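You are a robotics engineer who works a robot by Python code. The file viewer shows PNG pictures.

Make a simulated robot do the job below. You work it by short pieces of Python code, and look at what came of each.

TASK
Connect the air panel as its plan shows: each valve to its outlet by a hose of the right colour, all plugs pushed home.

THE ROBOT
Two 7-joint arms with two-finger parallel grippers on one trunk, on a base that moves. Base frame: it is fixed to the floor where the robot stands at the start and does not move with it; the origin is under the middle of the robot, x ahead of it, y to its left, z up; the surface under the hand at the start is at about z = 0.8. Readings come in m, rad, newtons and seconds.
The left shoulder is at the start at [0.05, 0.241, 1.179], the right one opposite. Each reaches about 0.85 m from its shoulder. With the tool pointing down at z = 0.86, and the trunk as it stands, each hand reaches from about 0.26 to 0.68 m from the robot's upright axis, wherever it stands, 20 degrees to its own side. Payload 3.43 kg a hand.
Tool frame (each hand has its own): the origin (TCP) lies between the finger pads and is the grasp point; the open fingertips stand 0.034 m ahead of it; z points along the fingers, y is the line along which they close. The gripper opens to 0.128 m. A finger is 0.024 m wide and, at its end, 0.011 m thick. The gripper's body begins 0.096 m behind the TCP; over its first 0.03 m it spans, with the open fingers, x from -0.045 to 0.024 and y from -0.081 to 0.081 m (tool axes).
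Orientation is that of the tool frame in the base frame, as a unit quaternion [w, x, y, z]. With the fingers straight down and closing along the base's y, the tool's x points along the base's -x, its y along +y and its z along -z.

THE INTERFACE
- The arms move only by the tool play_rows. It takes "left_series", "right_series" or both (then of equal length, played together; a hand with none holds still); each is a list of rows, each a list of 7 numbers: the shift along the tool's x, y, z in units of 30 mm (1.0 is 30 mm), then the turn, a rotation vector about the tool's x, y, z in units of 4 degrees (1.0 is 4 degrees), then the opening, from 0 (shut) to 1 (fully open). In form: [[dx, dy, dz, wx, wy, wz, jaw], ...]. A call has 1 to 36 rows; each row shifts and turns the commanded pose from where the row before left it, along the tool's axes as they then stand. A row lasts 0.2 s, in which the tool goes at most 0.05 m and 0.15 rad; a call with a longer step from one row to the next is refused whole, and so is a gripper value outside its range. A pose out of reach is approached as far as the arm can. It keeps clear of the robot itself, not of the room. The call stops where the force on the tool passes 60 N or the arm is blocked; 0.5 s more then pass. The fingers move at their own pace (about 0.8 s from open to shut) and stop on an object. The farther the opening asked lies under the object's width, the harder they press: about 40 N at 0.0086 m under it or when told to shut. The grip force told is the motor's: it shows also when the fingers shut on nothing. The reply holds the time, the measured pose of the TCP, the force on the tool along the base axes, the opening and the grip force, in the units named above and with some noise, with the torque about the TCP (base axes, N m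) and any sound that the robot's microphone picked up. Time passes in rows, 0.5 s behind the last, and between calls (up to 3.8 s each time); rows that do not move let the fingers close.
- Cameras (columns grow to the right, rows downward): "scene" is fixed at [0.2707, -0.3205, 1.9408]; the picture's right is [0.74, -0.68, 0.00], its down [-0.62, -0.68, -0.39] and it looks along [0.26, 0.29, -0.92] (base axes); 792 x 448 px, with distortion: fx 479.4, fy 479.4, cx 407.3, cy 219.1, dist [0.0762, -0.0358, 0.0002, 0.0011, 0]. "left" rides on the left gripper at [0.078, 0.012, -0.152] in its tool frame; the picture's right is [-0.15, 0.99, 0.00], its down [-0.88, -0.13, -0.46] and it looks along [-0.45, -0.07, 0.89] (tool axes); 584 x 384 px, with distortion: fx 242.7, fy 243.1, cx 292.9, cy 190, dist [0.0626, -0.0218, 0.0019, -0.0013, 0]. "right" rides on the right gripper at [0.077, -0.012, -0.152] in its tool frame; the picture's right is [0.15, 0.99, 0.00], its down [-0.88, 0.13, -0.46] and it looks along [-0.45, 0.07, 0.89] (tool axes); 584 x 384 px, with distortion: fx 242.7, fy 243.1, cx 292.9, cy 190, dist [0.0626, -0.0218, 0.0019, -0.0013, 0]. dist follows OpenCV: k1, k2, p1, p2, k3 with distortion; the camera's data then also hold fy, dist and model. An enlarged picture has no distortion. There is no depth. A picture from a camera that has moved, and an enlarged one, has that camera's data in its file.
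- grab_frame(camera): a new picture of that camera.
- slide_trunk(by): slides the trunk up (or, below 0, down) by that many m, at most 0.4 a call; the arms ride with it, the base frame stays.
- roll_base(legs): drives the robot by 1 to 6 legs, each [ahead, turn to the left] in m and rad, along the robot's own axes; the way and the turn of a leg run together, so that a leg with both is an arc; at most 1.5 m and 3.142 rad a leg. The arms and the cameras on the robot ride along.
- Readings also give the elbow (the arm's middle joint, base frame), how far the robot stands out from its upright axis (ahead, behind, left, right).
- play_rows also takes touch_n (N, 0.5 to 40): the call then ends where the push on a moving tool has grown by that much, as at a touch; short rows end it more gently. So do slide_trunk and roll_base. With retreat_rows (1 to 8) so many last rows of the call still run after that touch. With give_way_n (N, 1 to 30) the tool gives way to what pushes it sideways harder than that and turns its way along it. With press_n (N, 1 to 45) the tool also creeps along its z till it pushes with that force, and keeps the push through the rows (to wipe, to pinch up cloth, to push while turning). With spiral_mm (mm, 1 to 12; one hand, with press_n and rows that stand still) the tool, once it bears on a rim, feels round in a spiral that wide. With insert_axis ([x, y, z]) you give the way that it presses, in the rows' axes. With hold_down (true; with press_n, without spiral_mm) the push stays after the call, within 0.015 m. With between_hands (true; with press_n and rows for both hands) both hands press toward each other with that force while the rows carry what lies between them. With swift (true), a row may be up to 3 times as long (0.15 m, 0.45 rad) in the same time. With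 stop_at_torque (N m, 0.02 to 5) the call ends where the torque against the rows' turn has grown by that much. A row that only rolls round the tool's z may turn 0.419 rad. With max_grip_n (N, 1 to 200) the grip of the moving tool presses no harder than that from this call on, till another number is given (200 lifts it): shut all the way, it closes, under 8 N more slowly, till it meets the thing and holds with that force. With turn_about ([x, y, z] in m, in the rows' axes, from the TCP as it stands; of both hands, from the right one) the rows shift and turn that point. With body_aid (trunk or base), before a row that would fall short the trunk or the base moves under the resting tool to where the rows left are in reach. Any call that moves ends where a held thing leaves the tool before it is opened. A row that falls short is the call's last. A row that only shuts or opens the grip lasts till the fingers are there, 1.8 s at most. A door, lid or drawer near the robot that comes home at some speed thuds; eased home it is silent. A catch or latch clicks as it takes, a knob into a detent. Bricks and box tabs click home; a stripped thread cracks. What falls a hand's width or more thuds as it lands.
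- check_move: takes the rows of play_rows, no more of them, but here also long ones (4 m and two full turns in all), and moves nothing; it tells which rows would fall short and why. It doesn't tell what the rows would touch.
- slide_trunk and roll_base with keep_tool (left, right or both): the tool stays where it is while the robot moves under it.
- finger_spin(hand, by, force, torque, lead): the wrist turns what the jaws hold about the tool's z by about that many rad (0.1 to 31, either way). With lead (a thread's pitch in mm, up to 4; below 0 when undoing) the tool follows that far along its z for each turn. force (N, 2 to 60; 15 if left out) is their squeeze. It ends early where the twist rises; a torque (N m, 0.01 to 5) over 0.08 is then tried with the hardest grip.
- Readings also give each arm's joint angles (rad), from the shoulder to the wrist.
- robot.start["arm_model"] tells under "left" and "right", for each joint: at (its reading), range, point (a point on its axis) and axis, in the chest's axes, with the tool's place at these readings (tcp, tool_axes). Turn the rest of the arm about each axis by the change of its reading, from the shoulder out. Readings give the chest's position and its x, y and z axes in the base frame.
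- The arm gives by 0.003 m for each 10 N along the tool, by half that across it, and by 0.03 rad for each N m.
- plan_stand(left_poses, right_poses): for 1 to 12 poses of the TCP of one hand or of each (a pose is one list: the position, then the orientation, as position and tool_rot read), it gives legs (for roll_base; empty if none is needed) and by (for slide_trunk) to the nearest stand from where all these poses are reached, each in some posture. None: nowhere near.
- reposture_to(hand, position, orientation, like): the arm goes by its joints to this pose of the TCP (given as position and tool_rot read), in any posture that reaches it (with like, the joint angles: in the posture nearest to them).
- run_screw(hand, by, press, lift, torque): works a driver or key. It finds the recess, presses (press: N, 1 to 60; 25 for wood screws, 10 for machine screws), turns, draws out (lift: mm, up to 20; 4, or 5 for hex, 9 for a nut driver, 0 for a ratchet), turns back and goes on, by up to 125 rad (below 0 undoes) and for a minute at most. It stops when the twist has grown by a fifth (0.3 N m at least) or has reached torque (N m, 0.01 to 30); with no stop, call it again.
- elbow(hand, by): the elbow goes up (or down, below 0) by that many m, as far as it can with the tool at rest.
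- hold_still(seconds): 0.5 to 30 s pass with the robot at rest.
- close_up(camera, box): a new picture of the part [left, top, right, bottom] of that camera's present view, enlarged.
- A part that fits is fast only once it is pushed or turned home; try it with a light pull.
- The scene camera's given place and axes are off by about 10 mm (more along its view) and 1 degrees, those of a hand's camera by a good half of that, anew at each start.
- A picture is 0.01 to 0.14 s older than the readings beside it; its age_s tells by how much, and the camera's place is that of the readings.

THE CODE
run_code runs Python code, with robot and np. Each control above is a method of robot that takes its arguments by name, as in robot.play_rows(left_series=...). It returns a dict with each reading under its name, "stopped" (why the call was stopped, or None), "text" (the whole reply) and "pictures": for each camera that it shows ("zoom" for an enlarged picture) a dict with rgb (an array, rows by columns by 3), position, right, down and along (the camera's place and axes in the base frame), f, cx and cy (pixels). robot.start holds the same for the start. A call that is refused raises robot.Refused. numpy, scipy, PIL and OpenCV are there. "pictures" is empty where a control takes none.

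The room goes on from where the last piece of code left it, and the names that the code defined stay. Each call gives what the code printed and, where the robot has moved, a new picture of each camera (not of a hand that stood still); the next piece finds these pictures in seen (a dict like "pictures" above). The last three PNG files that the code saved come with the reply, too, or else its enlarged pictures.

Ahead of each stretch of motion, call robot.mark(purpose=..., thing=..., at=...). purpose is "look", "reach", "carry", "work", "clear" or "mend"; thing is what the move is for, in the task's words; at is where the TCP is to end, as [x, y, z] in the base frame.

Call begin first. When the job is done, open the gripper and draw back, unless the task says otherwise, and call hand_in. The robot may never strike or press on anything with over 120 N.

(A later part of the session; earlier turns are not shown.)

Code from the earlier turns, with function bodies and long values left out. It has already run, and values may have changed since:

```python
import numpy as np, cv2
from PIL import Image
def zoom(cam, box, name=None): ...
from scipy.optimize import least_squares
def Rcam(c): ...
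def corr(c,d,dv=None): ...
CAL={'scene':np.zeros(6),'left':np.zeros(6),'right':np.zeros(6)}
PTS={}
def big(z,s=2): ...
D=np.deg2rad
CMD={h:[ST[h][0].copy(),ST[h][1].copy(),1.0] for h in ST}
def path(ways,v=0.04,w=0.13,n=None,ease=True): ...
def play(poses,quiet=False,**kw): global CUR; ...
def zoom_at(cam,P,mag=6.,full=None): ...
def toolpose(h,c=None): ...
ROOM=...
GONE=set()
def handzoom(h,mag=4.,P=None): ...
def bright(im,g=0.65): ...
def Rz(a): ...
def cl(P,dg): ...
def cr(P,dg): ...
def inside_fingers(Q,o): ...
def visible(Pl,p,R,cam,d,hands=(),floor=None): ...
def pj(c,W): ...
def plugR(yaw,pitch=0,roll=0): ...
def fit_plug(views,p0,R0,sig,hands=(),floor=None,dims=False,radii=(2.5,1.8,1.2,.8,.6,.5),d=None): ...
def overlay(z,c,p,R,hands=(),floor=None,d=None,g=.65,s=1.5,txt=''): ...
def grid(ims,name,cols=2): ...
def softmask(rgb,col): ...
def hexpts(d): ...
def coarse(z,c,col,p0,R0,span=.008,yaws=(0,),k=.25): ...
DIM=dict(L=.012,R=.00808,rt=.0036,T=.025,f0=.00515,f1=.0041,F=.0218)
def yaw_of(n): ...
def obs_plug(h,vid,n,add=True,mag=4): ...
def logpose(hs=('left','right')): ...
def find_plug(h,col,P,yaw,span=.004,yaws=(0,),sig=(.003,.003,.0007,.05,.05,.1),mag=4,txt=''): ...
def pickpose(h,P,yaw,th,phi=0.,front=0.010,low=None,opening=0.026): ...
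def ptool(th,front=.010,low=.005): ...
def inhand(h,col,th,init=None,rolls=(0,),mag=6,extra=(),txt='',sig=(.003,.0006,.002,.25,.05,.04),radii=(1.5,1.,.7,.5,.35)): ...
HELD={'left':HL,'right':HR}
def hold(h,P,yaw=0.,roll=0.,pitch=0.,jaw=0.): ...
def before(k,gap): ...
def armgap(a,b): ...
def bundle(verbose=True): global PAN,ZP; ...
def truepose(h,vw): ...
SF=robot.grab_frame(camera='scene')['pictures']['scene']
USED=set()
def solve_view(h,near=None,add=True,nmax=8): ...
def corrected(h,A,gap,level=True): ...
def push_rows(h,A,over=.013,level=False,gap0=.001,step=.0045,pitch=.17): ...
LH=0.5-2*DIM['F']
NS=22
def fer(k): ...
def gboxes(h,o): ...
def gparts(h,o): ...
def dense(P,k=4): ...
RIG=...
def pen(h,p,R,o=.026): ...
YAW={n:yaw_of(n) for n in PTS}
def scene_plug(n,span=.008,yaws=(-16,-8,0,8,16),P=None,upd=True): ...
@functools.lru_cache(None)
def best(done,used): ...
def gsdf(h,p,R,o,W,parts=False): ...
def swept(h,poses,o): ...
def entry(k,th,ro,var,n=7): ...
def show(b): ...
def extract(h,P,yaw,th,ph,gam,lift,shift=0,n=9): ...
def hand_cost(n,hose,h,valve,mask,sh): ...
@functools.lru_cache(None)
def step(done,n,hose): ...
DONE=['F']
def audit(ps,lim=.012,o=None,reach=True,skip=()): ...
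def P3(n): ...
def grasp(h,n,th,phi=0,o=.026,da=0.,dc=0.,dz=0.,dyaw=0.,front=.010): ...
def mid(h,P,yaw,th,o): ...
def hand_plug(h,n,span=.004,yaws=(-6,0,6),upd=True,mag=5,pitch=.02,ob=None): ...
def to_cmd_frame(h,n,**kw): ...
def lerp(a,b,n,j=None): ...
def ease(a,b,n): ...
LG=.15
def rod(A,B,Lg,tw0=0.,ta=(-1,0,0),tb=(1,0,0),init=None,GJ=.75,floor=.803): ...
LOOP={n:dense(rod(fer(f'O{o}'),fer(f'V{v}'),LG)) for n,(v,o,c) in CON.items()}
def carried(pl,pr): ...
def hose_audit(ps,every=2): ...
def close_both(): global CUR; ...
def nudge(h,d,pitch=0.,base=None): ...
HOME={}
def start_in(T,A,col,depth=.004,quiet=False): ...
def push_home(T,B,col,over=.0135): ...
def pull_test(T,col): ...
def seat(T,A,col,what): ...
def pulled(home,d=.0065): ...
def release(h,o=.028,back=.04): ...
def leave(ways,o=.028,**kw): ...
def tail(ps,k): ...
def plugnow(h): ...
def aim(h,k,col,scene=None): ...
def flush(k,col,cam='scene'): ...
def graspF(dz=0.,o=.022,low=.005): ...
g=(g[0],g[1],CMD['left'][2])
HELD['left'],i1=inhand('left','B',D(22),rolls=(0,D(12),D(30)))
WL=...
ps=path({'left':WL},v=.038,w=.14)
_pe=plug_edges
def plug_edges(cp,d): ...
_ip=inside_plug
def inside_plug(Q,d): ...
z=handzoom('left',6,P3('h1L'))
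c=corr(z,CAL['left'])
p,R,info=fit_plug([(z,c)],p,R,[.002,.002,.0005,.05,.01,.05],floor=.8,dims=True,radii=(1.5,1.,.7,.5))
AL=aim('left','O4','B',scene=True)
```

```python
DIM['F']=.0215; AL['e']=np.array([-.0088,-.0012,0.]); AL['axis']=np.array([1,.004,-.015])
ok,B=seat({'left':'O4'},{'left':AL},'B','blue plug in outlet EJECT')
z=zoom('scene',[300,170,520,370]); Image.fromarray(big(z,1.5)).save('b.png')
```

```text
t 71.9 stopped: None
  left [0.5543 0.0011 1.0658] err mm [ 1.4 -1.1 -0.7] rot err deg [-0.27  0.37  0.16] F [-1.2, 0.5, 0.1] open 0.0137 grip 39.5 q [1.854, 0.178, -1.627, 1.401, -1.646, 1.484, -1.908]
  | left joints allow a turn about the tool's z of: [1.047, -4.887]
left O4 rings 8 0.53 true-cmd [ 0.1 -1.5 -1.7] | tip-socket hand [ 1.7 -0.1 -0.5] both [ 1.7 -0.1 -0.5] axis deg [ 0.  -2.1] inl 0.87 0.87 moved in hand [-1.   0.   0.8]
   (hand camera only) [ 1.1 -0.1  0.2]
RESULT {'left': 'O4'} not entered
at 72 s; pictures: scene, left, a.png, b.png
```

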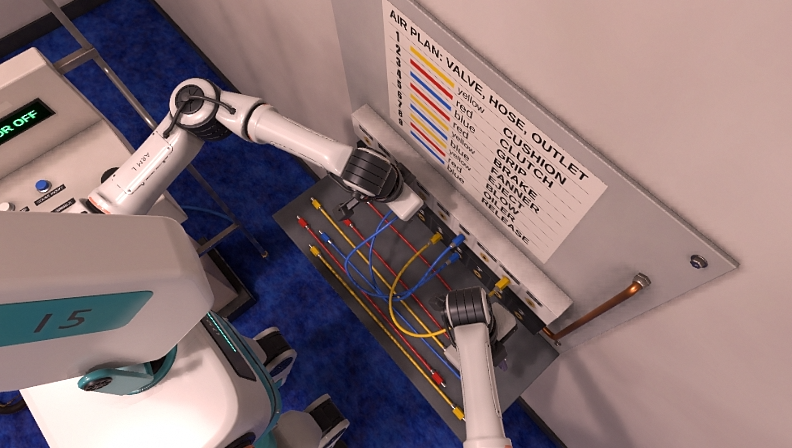

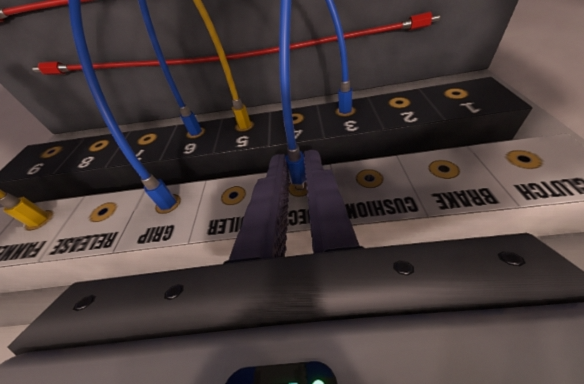

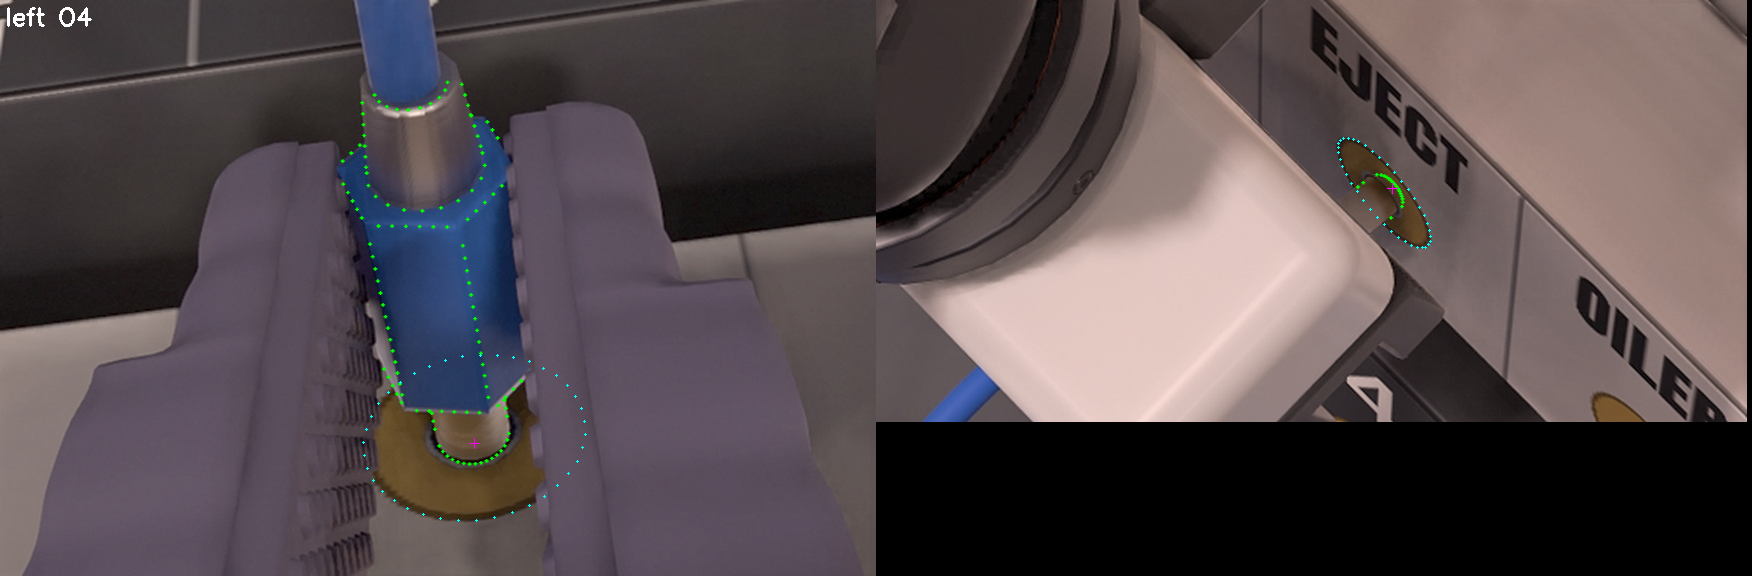

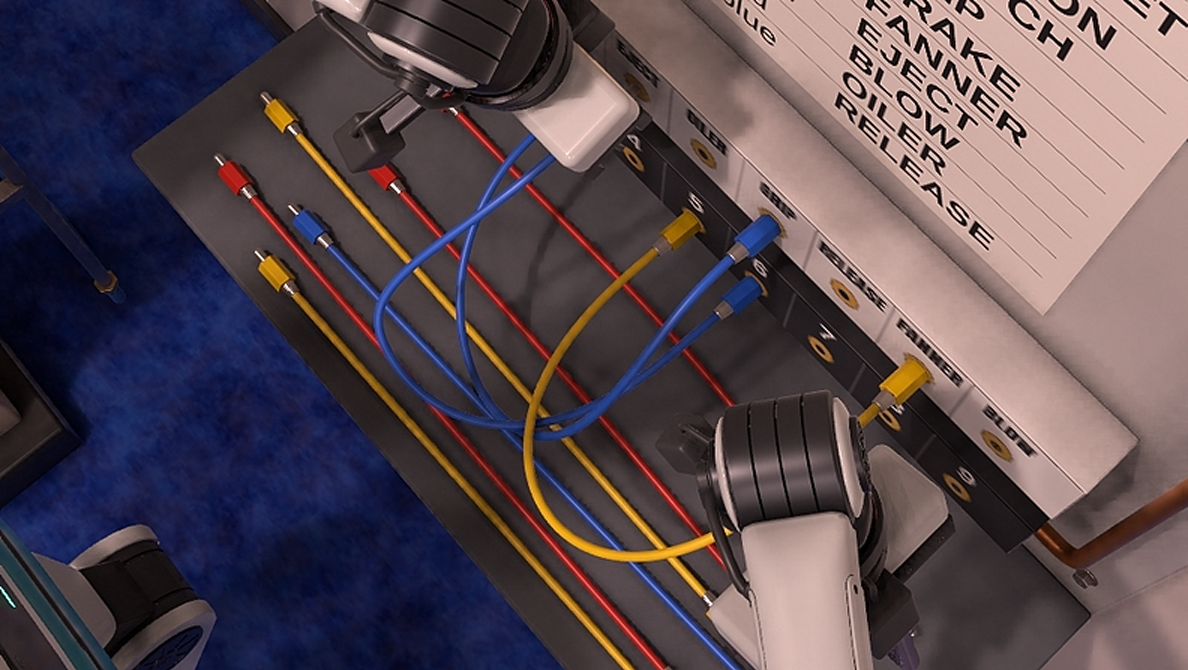

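```python
zg=zoom('scene',[315,180,490,350]); c=corr(zg,CAL['scene']); im=big(zg,2)
tp,tR=toolpose('left'); A=tp+tR@(HELD['left'][0]-HELD['left'][1][:,0]*DIM['F'])
for tw,col in((0,(0,255,0)),(120,(255,255,0)),(-120,(255,0,255)),(240,(0,255,255)),(-240,(255,255,255))):
    P=rod(A,fer('V6'),LG,D(tw)); print(tw,P[[5,8,11,14,17]].round(3).tolist())
    for u in pj(c,P)*2: cv2.circle(im,(int(u[0]),int(u[1])),3,col,-1)
for n in 'CE':
    for u in pj(c,LOOP[n][::4])*2: cv2.circle(im,(int(u[0]),int(u[1])),2,(255,128,128),-1)
Image.fromarray(im).save('a.png')
```

```text
0 [[0.445, 0.008, 1.009], [0.396, -0.003, 0.973], [0.374, -0.041, 0.931], [0.399, -0.089, 0.905], [0.454, -0.117, 0.907]]
120 [[0.448, 0.009, 1.001], [0.4, -0.001, 0.963], [0.377, -0.041, 0.924], [0.399, -0.094, 0.904], [0.453, -0.121, 0.91]]
-120 [[0.444, 0.006, 1.015], [0.393, -0.005, 0.98], [0.373, -0.04, 0.935], [0.4, -0.084, 0.904], [0.455, -0.111, 0.904]]
240 [[0.452, 0.008, 0.992], [0.408, -0.001, 0.95], [0.381, -0.042, 0.914], [0.399, -0.098, 0.902], [0.453, -0.125, 0.912]]
-240 [[0.442, 0.002, 1.019], [0.392, -0.008, 0.986], [0.372, -0.038, 0.937], [0.401, -0.078, 0.902], [0.456, -0.105, 0.902]]
at 72 s; pictures: a.png
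```

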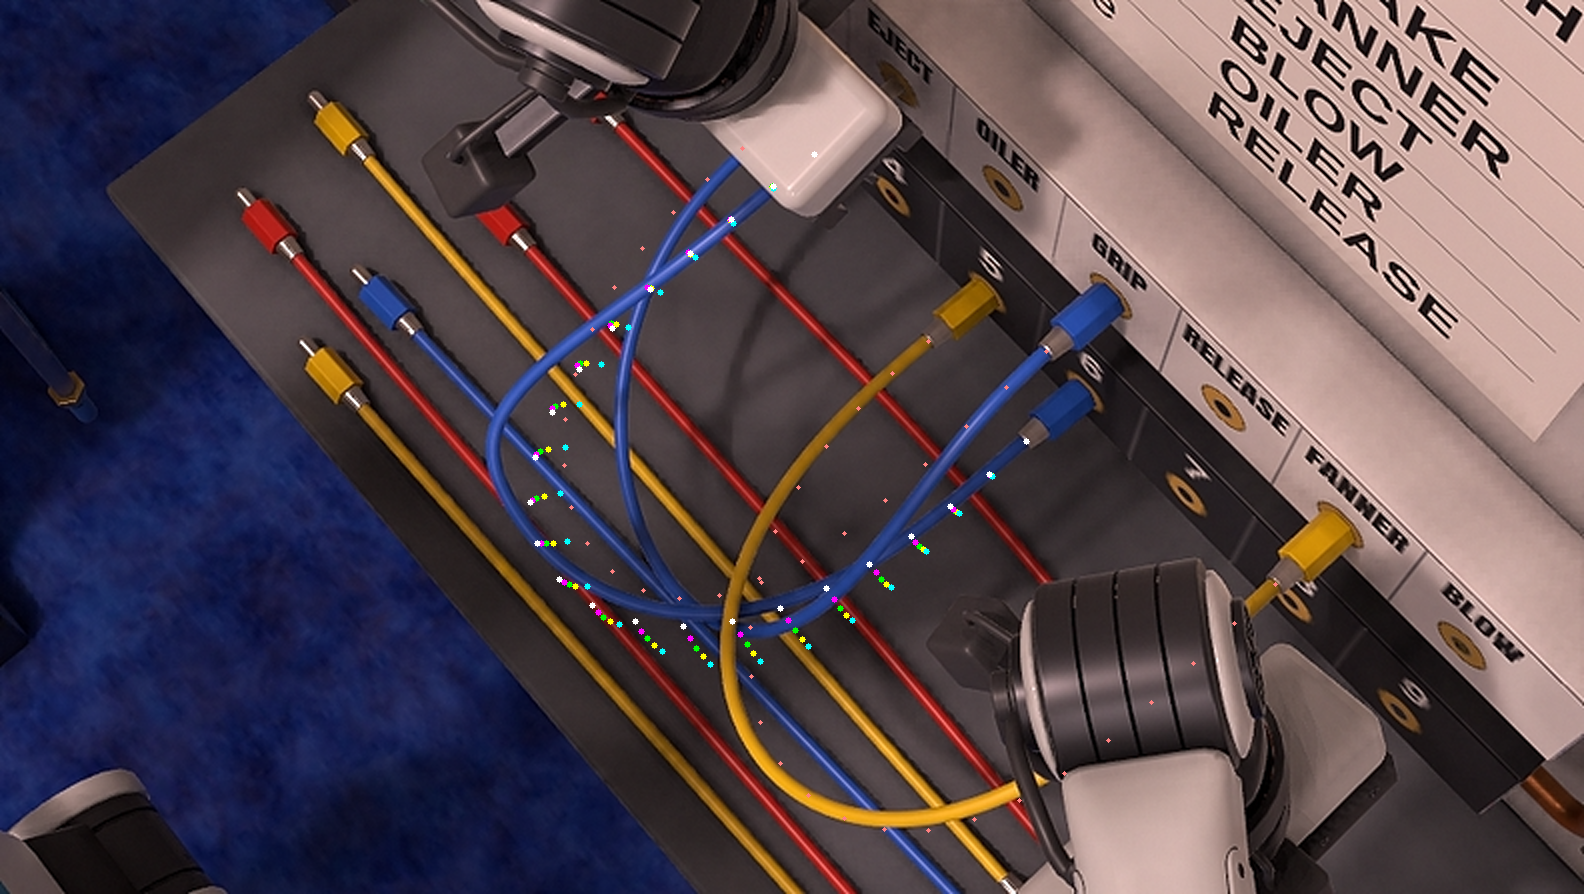

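```python
T={'left':'O4'}; B['left']['e'][0]=.002
robot.mark(purpose='work',thing='blue plug in outlet EJECT, push home',at=(CMD['left'][0]+[.011,0,0]).tolist())
ok,snaps,B=push_home(T,B,'B'); print(ok,snaps)
if snaps:
    robot.mark(purpose='work',thing='blue plug in outlet EJECT, light pull',at=pulled(HOME['left'])[0].tolist())
    ok,B=pull_test(T,'B'); print(ok)
grid(B['left']['ims'],'a.png')
zg=zoom('scene',[315,180,490,350]); Image.fromarray(big(zg,2)).save('b.png')
```

```text
t 73.2 stopped: None
  left [0.5645 0.0016 1.0654] err mm [-12.1  -0.6  -0.6] rot err deg [0.2  2.1  0.13] F [-27.1, 3.2, -1.0] open 0.0136 grip 40.0 q [1.845, 0.15, -1.634, 1.325, -1.646, 1.478, -1.963]
  | left joints allow a turn about the tool's z of: [1.047, -5.236]
  | heard: snap
left O4 rings 8 0.86 true-cmd [-12.1  -1.5  -1.4] | tip-socket hand [13.6 -0.2 -1.4] both [13.6 -0.2 -1.4] axis deg [-0.4 -2.3] inl 0.9 0.9 moved in hand [-0.4 -0.1  0. ]
   (hand camera only) [13.  -0.2 -0.7]
True 1
t 74.2 stopped: None
  left [0.5635 0.0012 1.0652] err mm [ 6.1 -1.  -1.3] rot err deg [ 0.   -0.47 -0.03] F [9.3, -3.6, -5.2] open 0.0136 grip 39.9 q [1.85, 0.173, -1.63, 1.381, -1.663, 1.471, -1.929]
  | left joints allow a turn about the tool's z of: [1.047, -4.887]
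left O4 rings 8 0.53 true-cmd [ 6.3 -1.1 -2.4] | tip-socket hand [13.5 -0.1 -1.2] both [13.5 -0.1 -1.2] axis deg [-0.6 -1.1] inl 0.88 0.88 moved in hand [-0.3 -0.1  0. ]
   (hand camera only) [12.9 -0.1 -0.5]
True
at 74 s; pictures: scene, left, a.png, b.png
```

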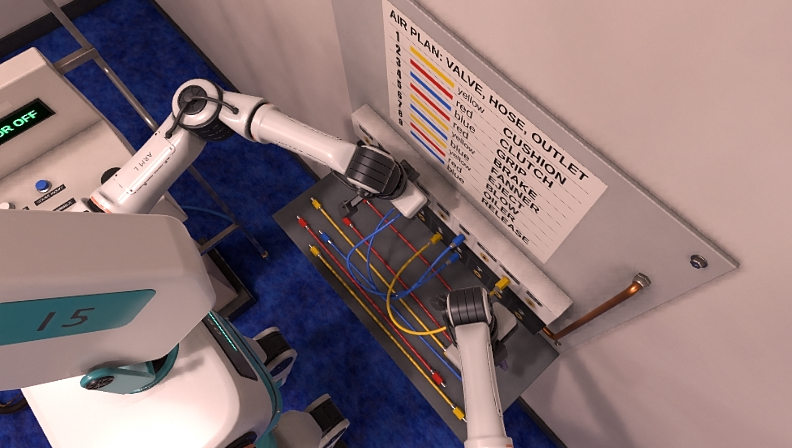

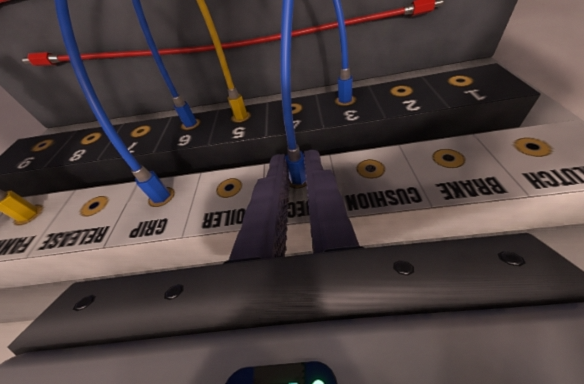

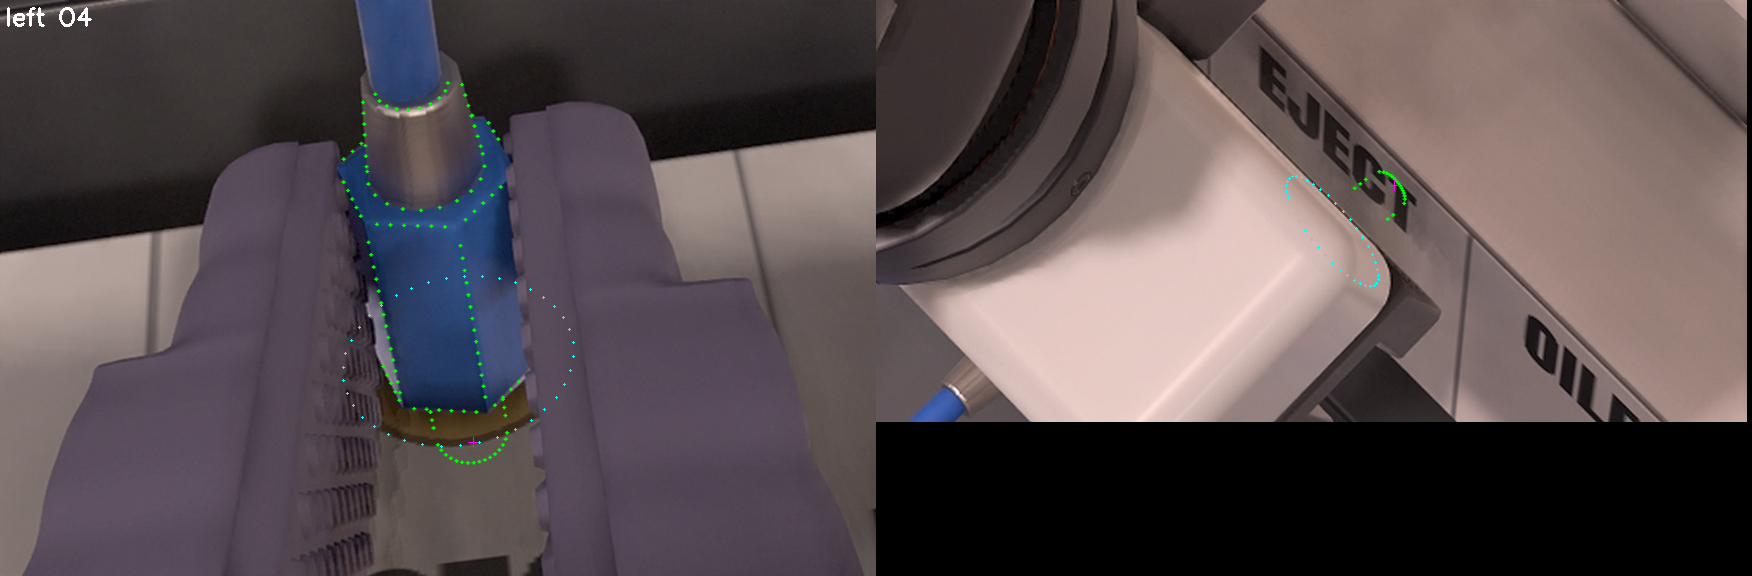

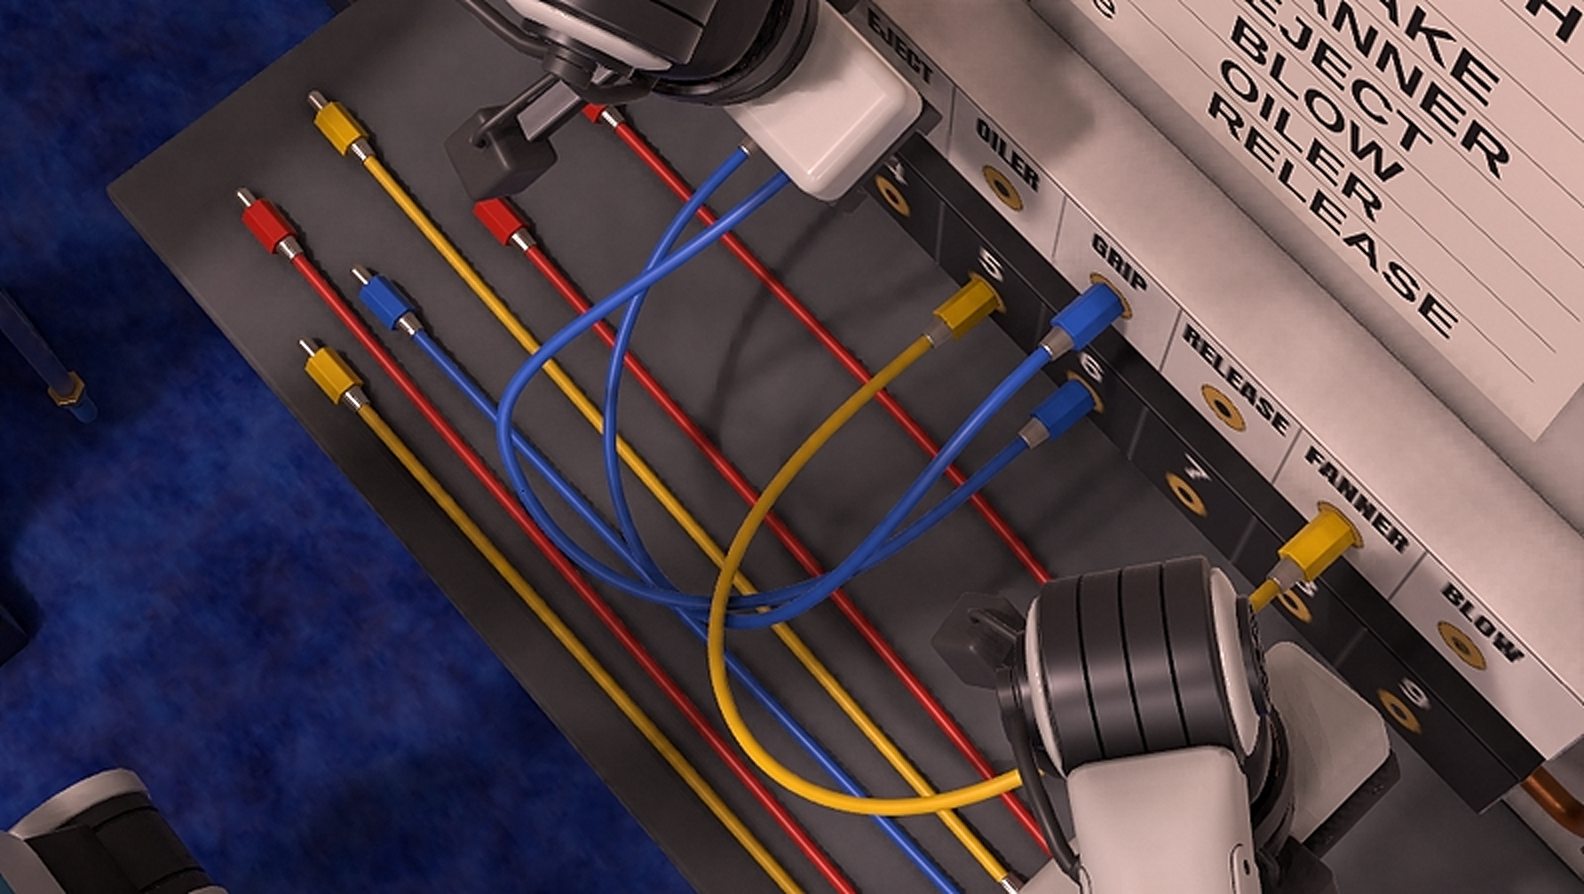

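```python
USED.add('O4'); 
if 'F' not in DONE: DONE.append('F')
print(DONE,USED,GONE)
print(PTS,YAW)
print(CMD)
for c in ['scene','left','right']:
    r=robot.grab_frame(camera=c)
    from PIL import Image
    Image.fromarray(r['pictures'][c]['rgb']).resize((r['pictures'][c]['rgb'].shape[1]*2,r['pictures'][c]['rgb'].shape[0]*2),Image.LANCZOS).save(f'now_{c}.png')
```

```text
['C', 'E', 'F'] {'V3', 'O8', 'V5', 'O4', 'O6', 'V6'} {'h2', 'h3', 'h0'}
{'h0L': array([0.5925, 0.2142]), 'h0R': array([ 0.5834, -0.2848]), 'h1L': array([0.5501, 0.176 ]), 'h1R': array([ 0.5331, -0.3223]), 'h2L': array([0.5085, 0.125 ]), 'h2R': array([ 0.5189, -0.3734]), 'h3L': array([0.4938, 0.2259]), 'h3R': array([ 0.4928, -0.2721]), 'h4L': array([0.4764, 0.1544]), 'h4R': array([ 0.4677, -0.3459]), 'h5L': array([0.4479, 0.2437]), 'h5R': array([ 0.4439, -0.2554]), 'h6L': array([0.4085, 0.1565]), 'h6R': array([ 0.4286, -0.3423]), 'h7L': array([0.3905, 0.2257]), 'h7R': array([ 0.3901, -0.2736]), 'h8L': array([0.3672, 0.144 ]), 'h8R': array([ 0.376 , -0.3549])} {'h0L': np.float64(1.552647391338037), 'h0R': np.float64(-1.5889452622517564), 'h1L': np.float64(1.5902895534633505), 'h1R': np.float64(-1.668207041194289), 'h2L': np.float64(1.5896605634745125), 'h2R': np.float64(-1.6038676567719652), 'h3L': np.float64(1.57243618659959), 'h3R': np.float64(-1.5739080429363956), 'h4L': np.float64(1.5784287546839437), 'h4R': np.float64(-1.56127548555842), 'h5L': np.float64(1.5585146362554962), 'h5R': np.float64(-1.5782329755285613), 'h6L': np.float64(1.6123219657608432), 'h6R': np.float64(-1.527387195296603), 'h7L': np.float64(1.5702829724900358), 'h7R': np.float64(-1.5715059794845927), 'h8L': np.float64(1.590192096453574), 'h8R': np.float64(-1.5533345847821136)}
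{'left': [array([0.5574, 0.0022, 1.0665]), array([[-0.9285, -0.0004,  0.3713],
       [-0.0004,  1.    ,  0.0002],
       [-0.3713,  0.    , -0.9285]]), np.float64(0.0)], 'right': [array([ 0.4665, -0.332 ,  0.9687]), array([[ 0.0042,  0.9993,  0.0359],
       [ 0.9273,  0.0095, -0.3743],
       [-0.3744,  0.0349, -0.9266]]), np.float64(0.203125)]}
at 74 s; pictures: now_scene.png, now_left.png, now_right.png
```

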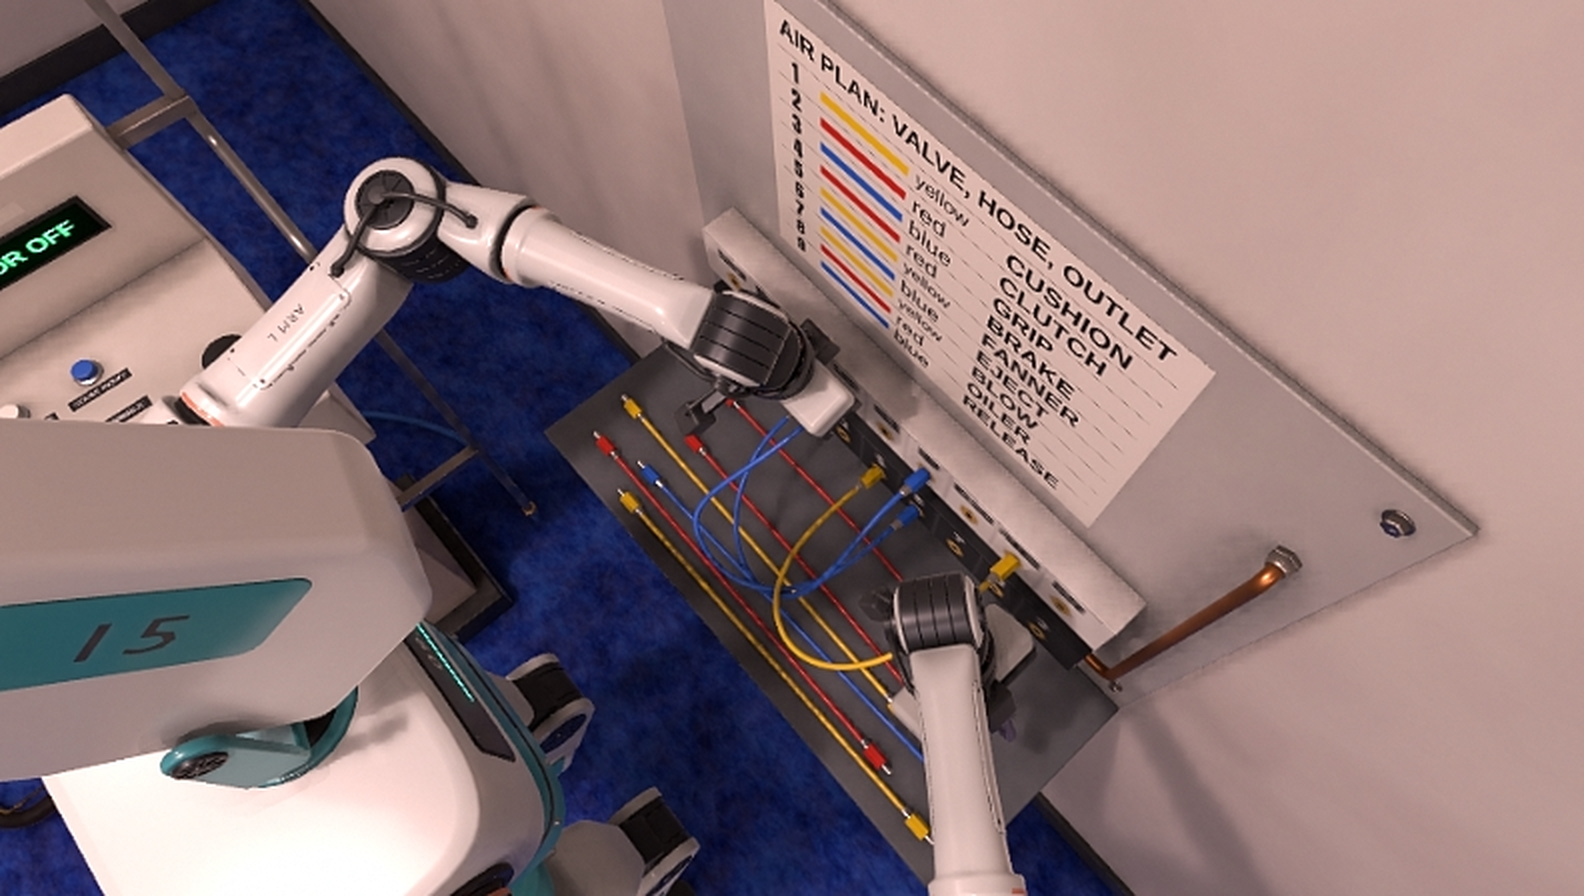

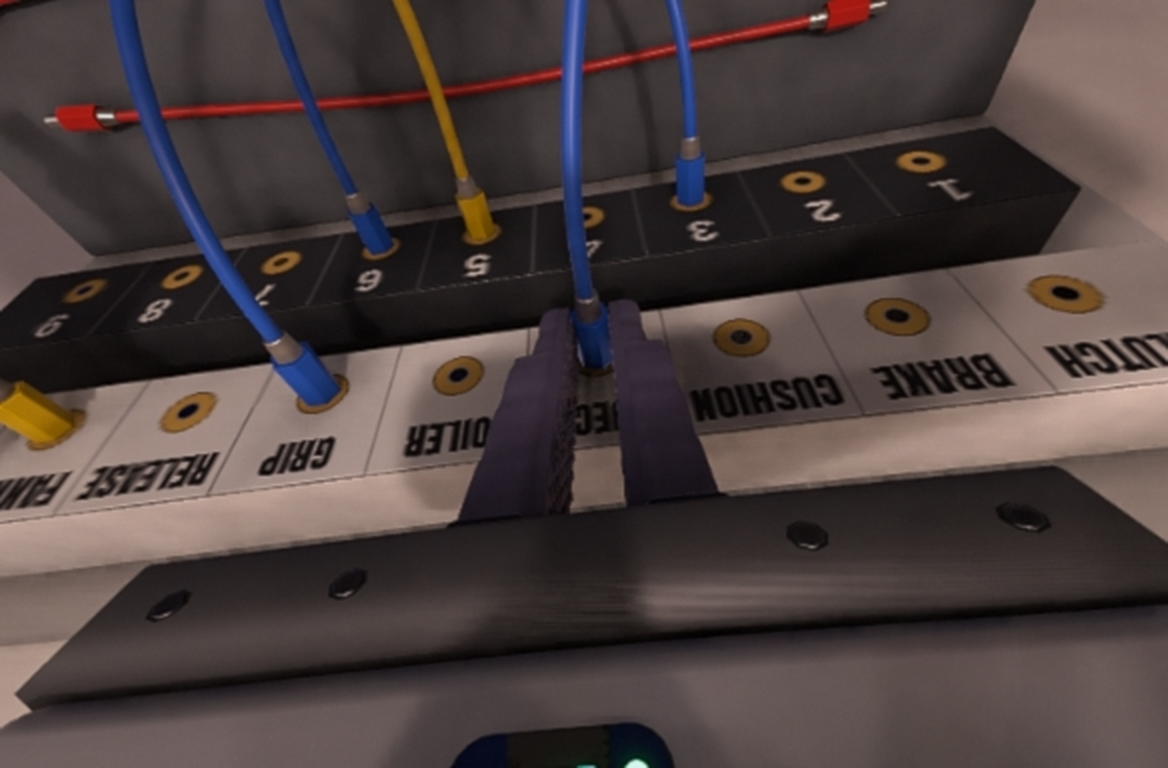

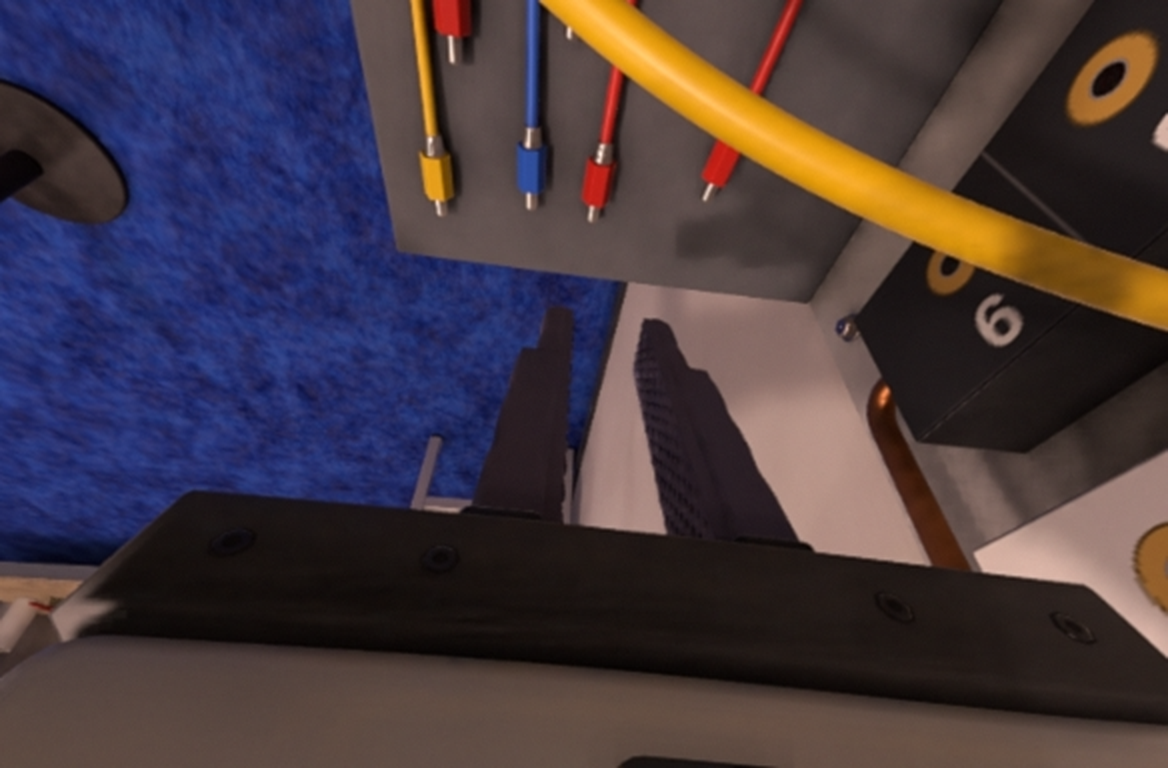

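```python
print(ROOM); print(NS,LH,DIM)
for n in DONE: print(n,np.round(LOOP[n][::2],3).tolist())
print(list(LOOP),list(RIG))
SF=robot.grab_frame(camera='scene')['pictures']['scene']
ims=[scene_plug(n,upd=False) for n in['h4L','h5L','h6L','h7L','h8L','h1L']]
grid(ims,'a.png',3)
z=zoom('scene',[270,170,570,420],'b.png')
```

```text
{'vblock': ((0.59, -0.349, 0.899), (0.64, 0.231, 0.972)), 'oblock': ((0.59, -0.349, 1.008), (0.64, 0.231, 1.081)), 'wall': ((0.63, -0.7, 0.7), (0.7, 0.5, 1.7)), 'shelf': ((0.34, -0.42, 0.78), (0.64, 0.3, 0.8))}
22 0.45640000000000003 {'L': 0.012, 'R': 0.00808, 'rt': 0.0036, 'T': 0.025, 'f0': 0.00515, 'f1': 0.0041, 'F': 0.0215}
C [[0.555, -0.119, 1.036], [0.545, -0.119, 1.035], [0.535, -0.119, 1.034], [0.524, -0.119, 1.032], [0.514, -0.119, 1.03], [0.504, -0.119, 1.027], [0.494, -0.119, 1.024], [0.485, -0.118, 1.019], [0.475, -0.118, 1.015], [0.466, -0.116, 1.01], [0.457, -0.115, 1.006], [0.449, -0.113, 1.0], [0.44, -0.11, 0.995], [0.433, -0.107, 0.989], [0.425, -0.103, 0.983], [0.418, -0.098, 0.976], [0.412, -0.094, 0.97], [0.406, -0.087, 0.964], [0.401, -0.081, 0.957], [0.397, -0.074, 0.951], [0.394, -0.066, 0.945], [0.392, -0.058, 0.939], [0.39, -0.049, 0.934], [0.391, -0.04, 0.929], [0.392, -0.031, 0.924], [0.394, -0.021, 0.921], [0.397, -0.012, 0.917], [0.402, -0.003, 0.914], [0.407, 0.006, 0.912], [0.414, 0.013, 0.911], [0.421, 0.021, 0.91], [0.429, 0.028, 0.91], [0.437, 0.034, 0.91], [0.446, 0.039, 0.911], [0.455, 0.045, 0.912], [0.464, 0.048, 0.913], [0.474, 0.052, 0.915], [0.484, 0.054, 0.917], [0.494, 0.057, 0.918], [0.504, 0.058, 0.92], [0.514, 0.059, 0.922], [0.524, 0.06, 0.923], [0.535, 0.061, 0.925], [0.545, 0.061, 0.925], [0.555, 0.061, 0.926]]
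E [[0.555, -0.239, 1.036], [0.545, -0.239, 1.035], [0.534, -0.239, 1.034], [0.524, -0.239, 1.032], [0.514, -0.239, 1.03], [0.504, -0.239, 1.027], [0.494, -0.239, 1.024], [0.485, -0.238, 1.019], [0.475, -0.237, 1.015], [0.466, -0.236, 1.01], [0.457, -0.235, 1.006], [0.449, -0.232, 1.0], [0.44, -0.23, 0.995], [0.433, -0.227, 0.989], [0.425, -0.223, 0.983], [0.418, -0.218, 0.976], [0.412, -0.213, 0.97], [0.406, -0.207, 0.964], [0.401, -0.201, 0.957], [0.397, -0.193, 0.951], [0.394, -0.186, 0.945], [0.392, -0.177, 0.939], [0.39, -0.169, 0.934], [0.391, -0.16, 0.929], [0.392, -0.15, 0.924], [0.394, -0.141, 0.921], [0.397, -0.132, 0.917], [0.402, -0.123, 0.914], [0.407, -0.114, 0.912], [0.414, -0.106, 0.911], [0.421, -0.099, 0.91], [0.429, -0.092, 0.91], [0.437, -0.086, 0.91], [0.446, -0.08, 0.911], [0.455, -0.075, 0.912], [0.464, -0.072, 0.913], [0.474, -0.068, 0.915], [0.484, -0.066, 0.917], [0.494, -0.063, 0.918], [0.504, -0.062, 0.92], [0.514, -0.06, 0.922], [0.524, -0.06, 0.923], [0.534, -0.059, 0.925], [0.545, -0.059, 0.925], [0.555, -0.059, 0.926]]
F [[0.555, 0.001, 1.036], [0.545, 0.001, 1.035], [0.535, 0.002, 1.034], [0.524, 0.003, 1.033], [0.514, 0.004, 1.031], [0.504, 0.005, 1.028], [0.494, 0.006, 1.026], [0.485, 0.008, 1.022], [0.475, 0.009, 1.019], [0.465, 0.009, 1.015], [0.456, 0.01, 1.01], [0.447, 0.01, 1.005], [0.438, 0.01, 1.0], [0.429, 0.009, 0.994], [0.421, 0.007, 0.989], [0.413, 0.005, 0.982], [0.406, 0.002, 0.976], [0.399, -0.002, 0.969], [0.393, -0.007, 0.962], [0.389, -0.013, 0.955], [0.384, -0.019, 0.948], [0.382, -0.026, 0.941], [0.38, -0.034, 0.934], [0.381, -0.042, 0.928], [0.381, -0.051, 0.922], [0.385, -0.06, 0.917], [0.389, -0.068, 0.913], [0.395, -0.076, 0.91], [0.4, -0.084, 0.907], [0.408, -0.091, 0.906], [0.416, -0.097, 0.904], [0.425, -0.102,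 0.905], [0.434, -0.107, 0.905], [0.444, -0.111, 0.906], [0.454, -0.114, 0.908], [0.464, -0.116, 0.91], [0.474, -0.118, 0.912], [0.484, -0.119, 0.914], [0.494, -0.12, 0.917], [0.504, -0.12, 0.919], [0.514, -0.12, 0.921], [0.524, -0.12, 0.923], [0.534, -0.119, 0.924], [0.545, -0.119, 0.925], [0.555, -0.119, 0.926]]
['A', 'B', 'C', 'D', 'E', 'F', 'G', 'H', 'I'] ['A', 'B', 'C', 'D', 'E', 'F', 'G', 'H', 'I']
h4L [0.4764 0.1545 0.808 ] moved [0.  0.1] yaw 90.7 0.85
h5L [0.4478 0.2437 0.8079] moved [-0.  0.] yaw 89.5 0.93
h6L [0.4085 0.1564 0.808 ] moved [ 0. -0.] yaw 92.4 0.82
h7L [0.3905 0.2257 0.808 ] moved [-0. -0.] yaw 90.0 0.92
h8L [0.3672 0.144  0.808 ] moved [ 0. -0.] yaw 91.1 0.85
h1L [0.5501 0.1684 0.8079] moved [ 0.  -7.6] yaw 108.6 0.52
at 74 s; pictures: a.png, b.png
```

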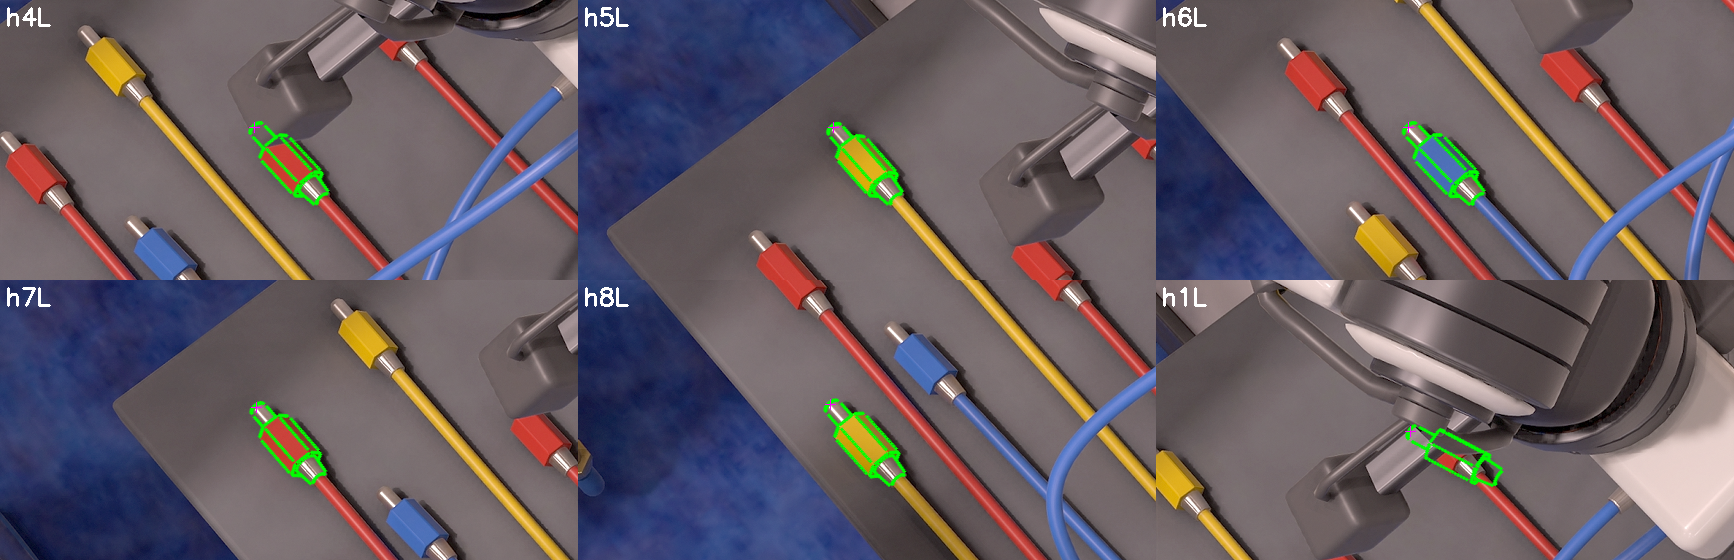

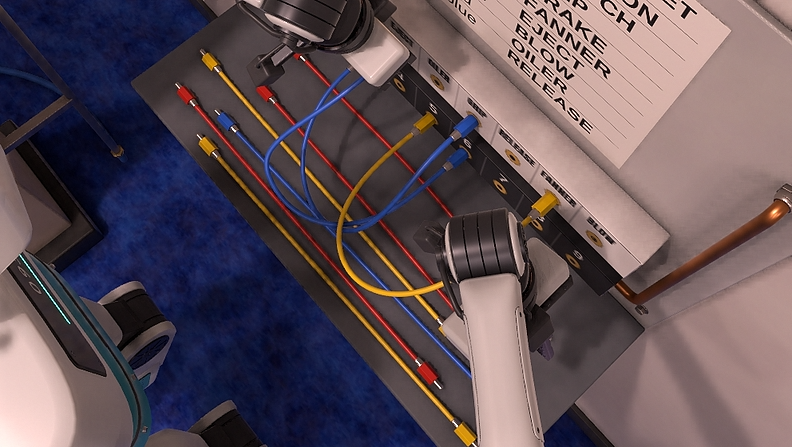

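```python
def sceneview(name=None,box=(300,190,540,380)):
    z=zoom('scene',list(box)); return z,corr(z,CAL['scene'])
def handview(h,box=(20,2,564,360)):
    z=zoom(h,list(box)); return z,corr(z,CAL[h])
def colscore(rgb,col):
    a=cv2.GaussianBlur(rgb.astype(np.float32),(0,0),.8); r,g,b=a[...,0],a[...,1],a[...,2]; s=r+g+b+30
    if col=='B': return ((b-r)/s>.10)&(b>85)&(g>.42*b)
    if col=='Y': return ((np.minimum(r,g*1.35)-b)/s>.2)&(g>.5*r)&(r>70)
    if col=='R': return ((r-np.maximum(g,b))/s>.24)&(g<.5*r)
def drawloops(z,c,names,s=2,src=None):
    im=cv2.resize(z['rgb'],None,fx=s,fy=s,interpolation=cv2.INTER_CUBIC).copy()
    for n in names:
        W=(src or LOOP)[n]; Q=(W-c['position'])@Rcam(c); u=pj(c,W)*s+(s-1)/2
        for k in range(0,len(W),2):
            if Q[k,2]>.01 and np.abs(u[k]).max()<5000: cv2.circle(im,tuple(int(round(x)) for x in u[k]),2,(0,255,0) if k%8 else (255,255,255),-1)
        k=len(W)//3
        if Q[k,2]>.01 and np.abs(u[k]).max()<5000: cv2.putText(im,n,tuple(int(x)+6 for x in u[k]),0,.7,(0,255,0),2)
    return im
def rodfit(P0,obs,Lg=None,w=1.,tw=None):
    """obs: list of (cam, pixels Nx2, sigma_m); rod shape through these rays"""
    Lg=Lg or LG; A,B=P0[0],P0[-1]; ds=LH/NS; ta=np.array([-1.,0,0]); tb=-ta
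    rays=[]
    for c,U,sg in obs:
        U=np.array(U,float); d=np.c_[(U-[c['cx'],c['cy']])/c['f'],np.ones(len(U))]@Rcam(c).T; d/=np.linalg.norm(d,axis=1)[:,None]
        rays+=[(np.array(c['position']),x,sg) for x in d]
    O=np.array([r[0] for r in rays]); Dd=np.array([r[1] for r in rays]); SG=np.array([r[2] for r in rays]); X=P0[1:-1].copy()
    for it in range(5):
        P=np.r_[[A],X,[B]]; W=dense(P,8); V=W[None]-O[:,None]; perp=V-(V*Dd[:,None]).sum(2)[...,None]*Dd[:,None]; k=np.linalg.norm(perp,axis=2).argmin(1)
        i0=np.minimum(k//8,NS-1); fr=k/8-i0; N=np.cross(P[i0+1]-P[i0],Dd); N/=np.linalg.norm(N,axis=1)[:,None]
        def res(x):
            P=np.r_[[A],x.reshape(-1,3),[B]]; E=np.diff(P,axis=0); l=np.linalg.norm(E,axis=1); T=np.r_[[ta],E/l[:,None],[tb]]
            kk=np.diff(T,axis=0); wk=np.r_[2,np.ones(NS-1),2]; q=P[i0]*(1-fr[:,None])+P[i0+1]*fr[:,None]
            return np.r_[(kk*np.sqrt(wk/ds)[:,None]).ravel(),(l-ds)*6000,np.sqrt(2*ds/Lg**3*(P[1:-1,2]+3.)),((q-O)*N).sum(1)/SG*w]
        s=least_squares(res,X.ravel(),x_scale=.01,max_nfev=60,xtol=1e-8,ftol=1e-11); X=s.x.reshape(-1,3)
    return np.r_[[A],X,[B]],np.abs(s.fun[-len(rays):]*SG/w)
zs,cs=sceneview(); im=drawloops(zs,cs,DONE)
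for x in range(0,im.shape[1],100): cv2.putText(im,str(x),(x,14),0,.45,(255,255,0),1); cv2.line(im,(x,16),(x,24),(255,255,0),1)
for y in range(100,im.shape[0],100): cv2.putText(im,str(y),(0,y),0,.45,(255,255,0),1); cv2.line(im,(30,y),(40,y),(255,255,0),1)
Image.fromarray(im).save('a.png'); print(im.shape,LG)
m=np.dstack([colscore(zs['rgb'],k)*255 for k in 'RYB']).astype(np.uint8); Image.fromarray(m).save('b.png')
```

```text
(894, 1584, 3) 0.15
at 74 s; pictures: a.png, b.png
```

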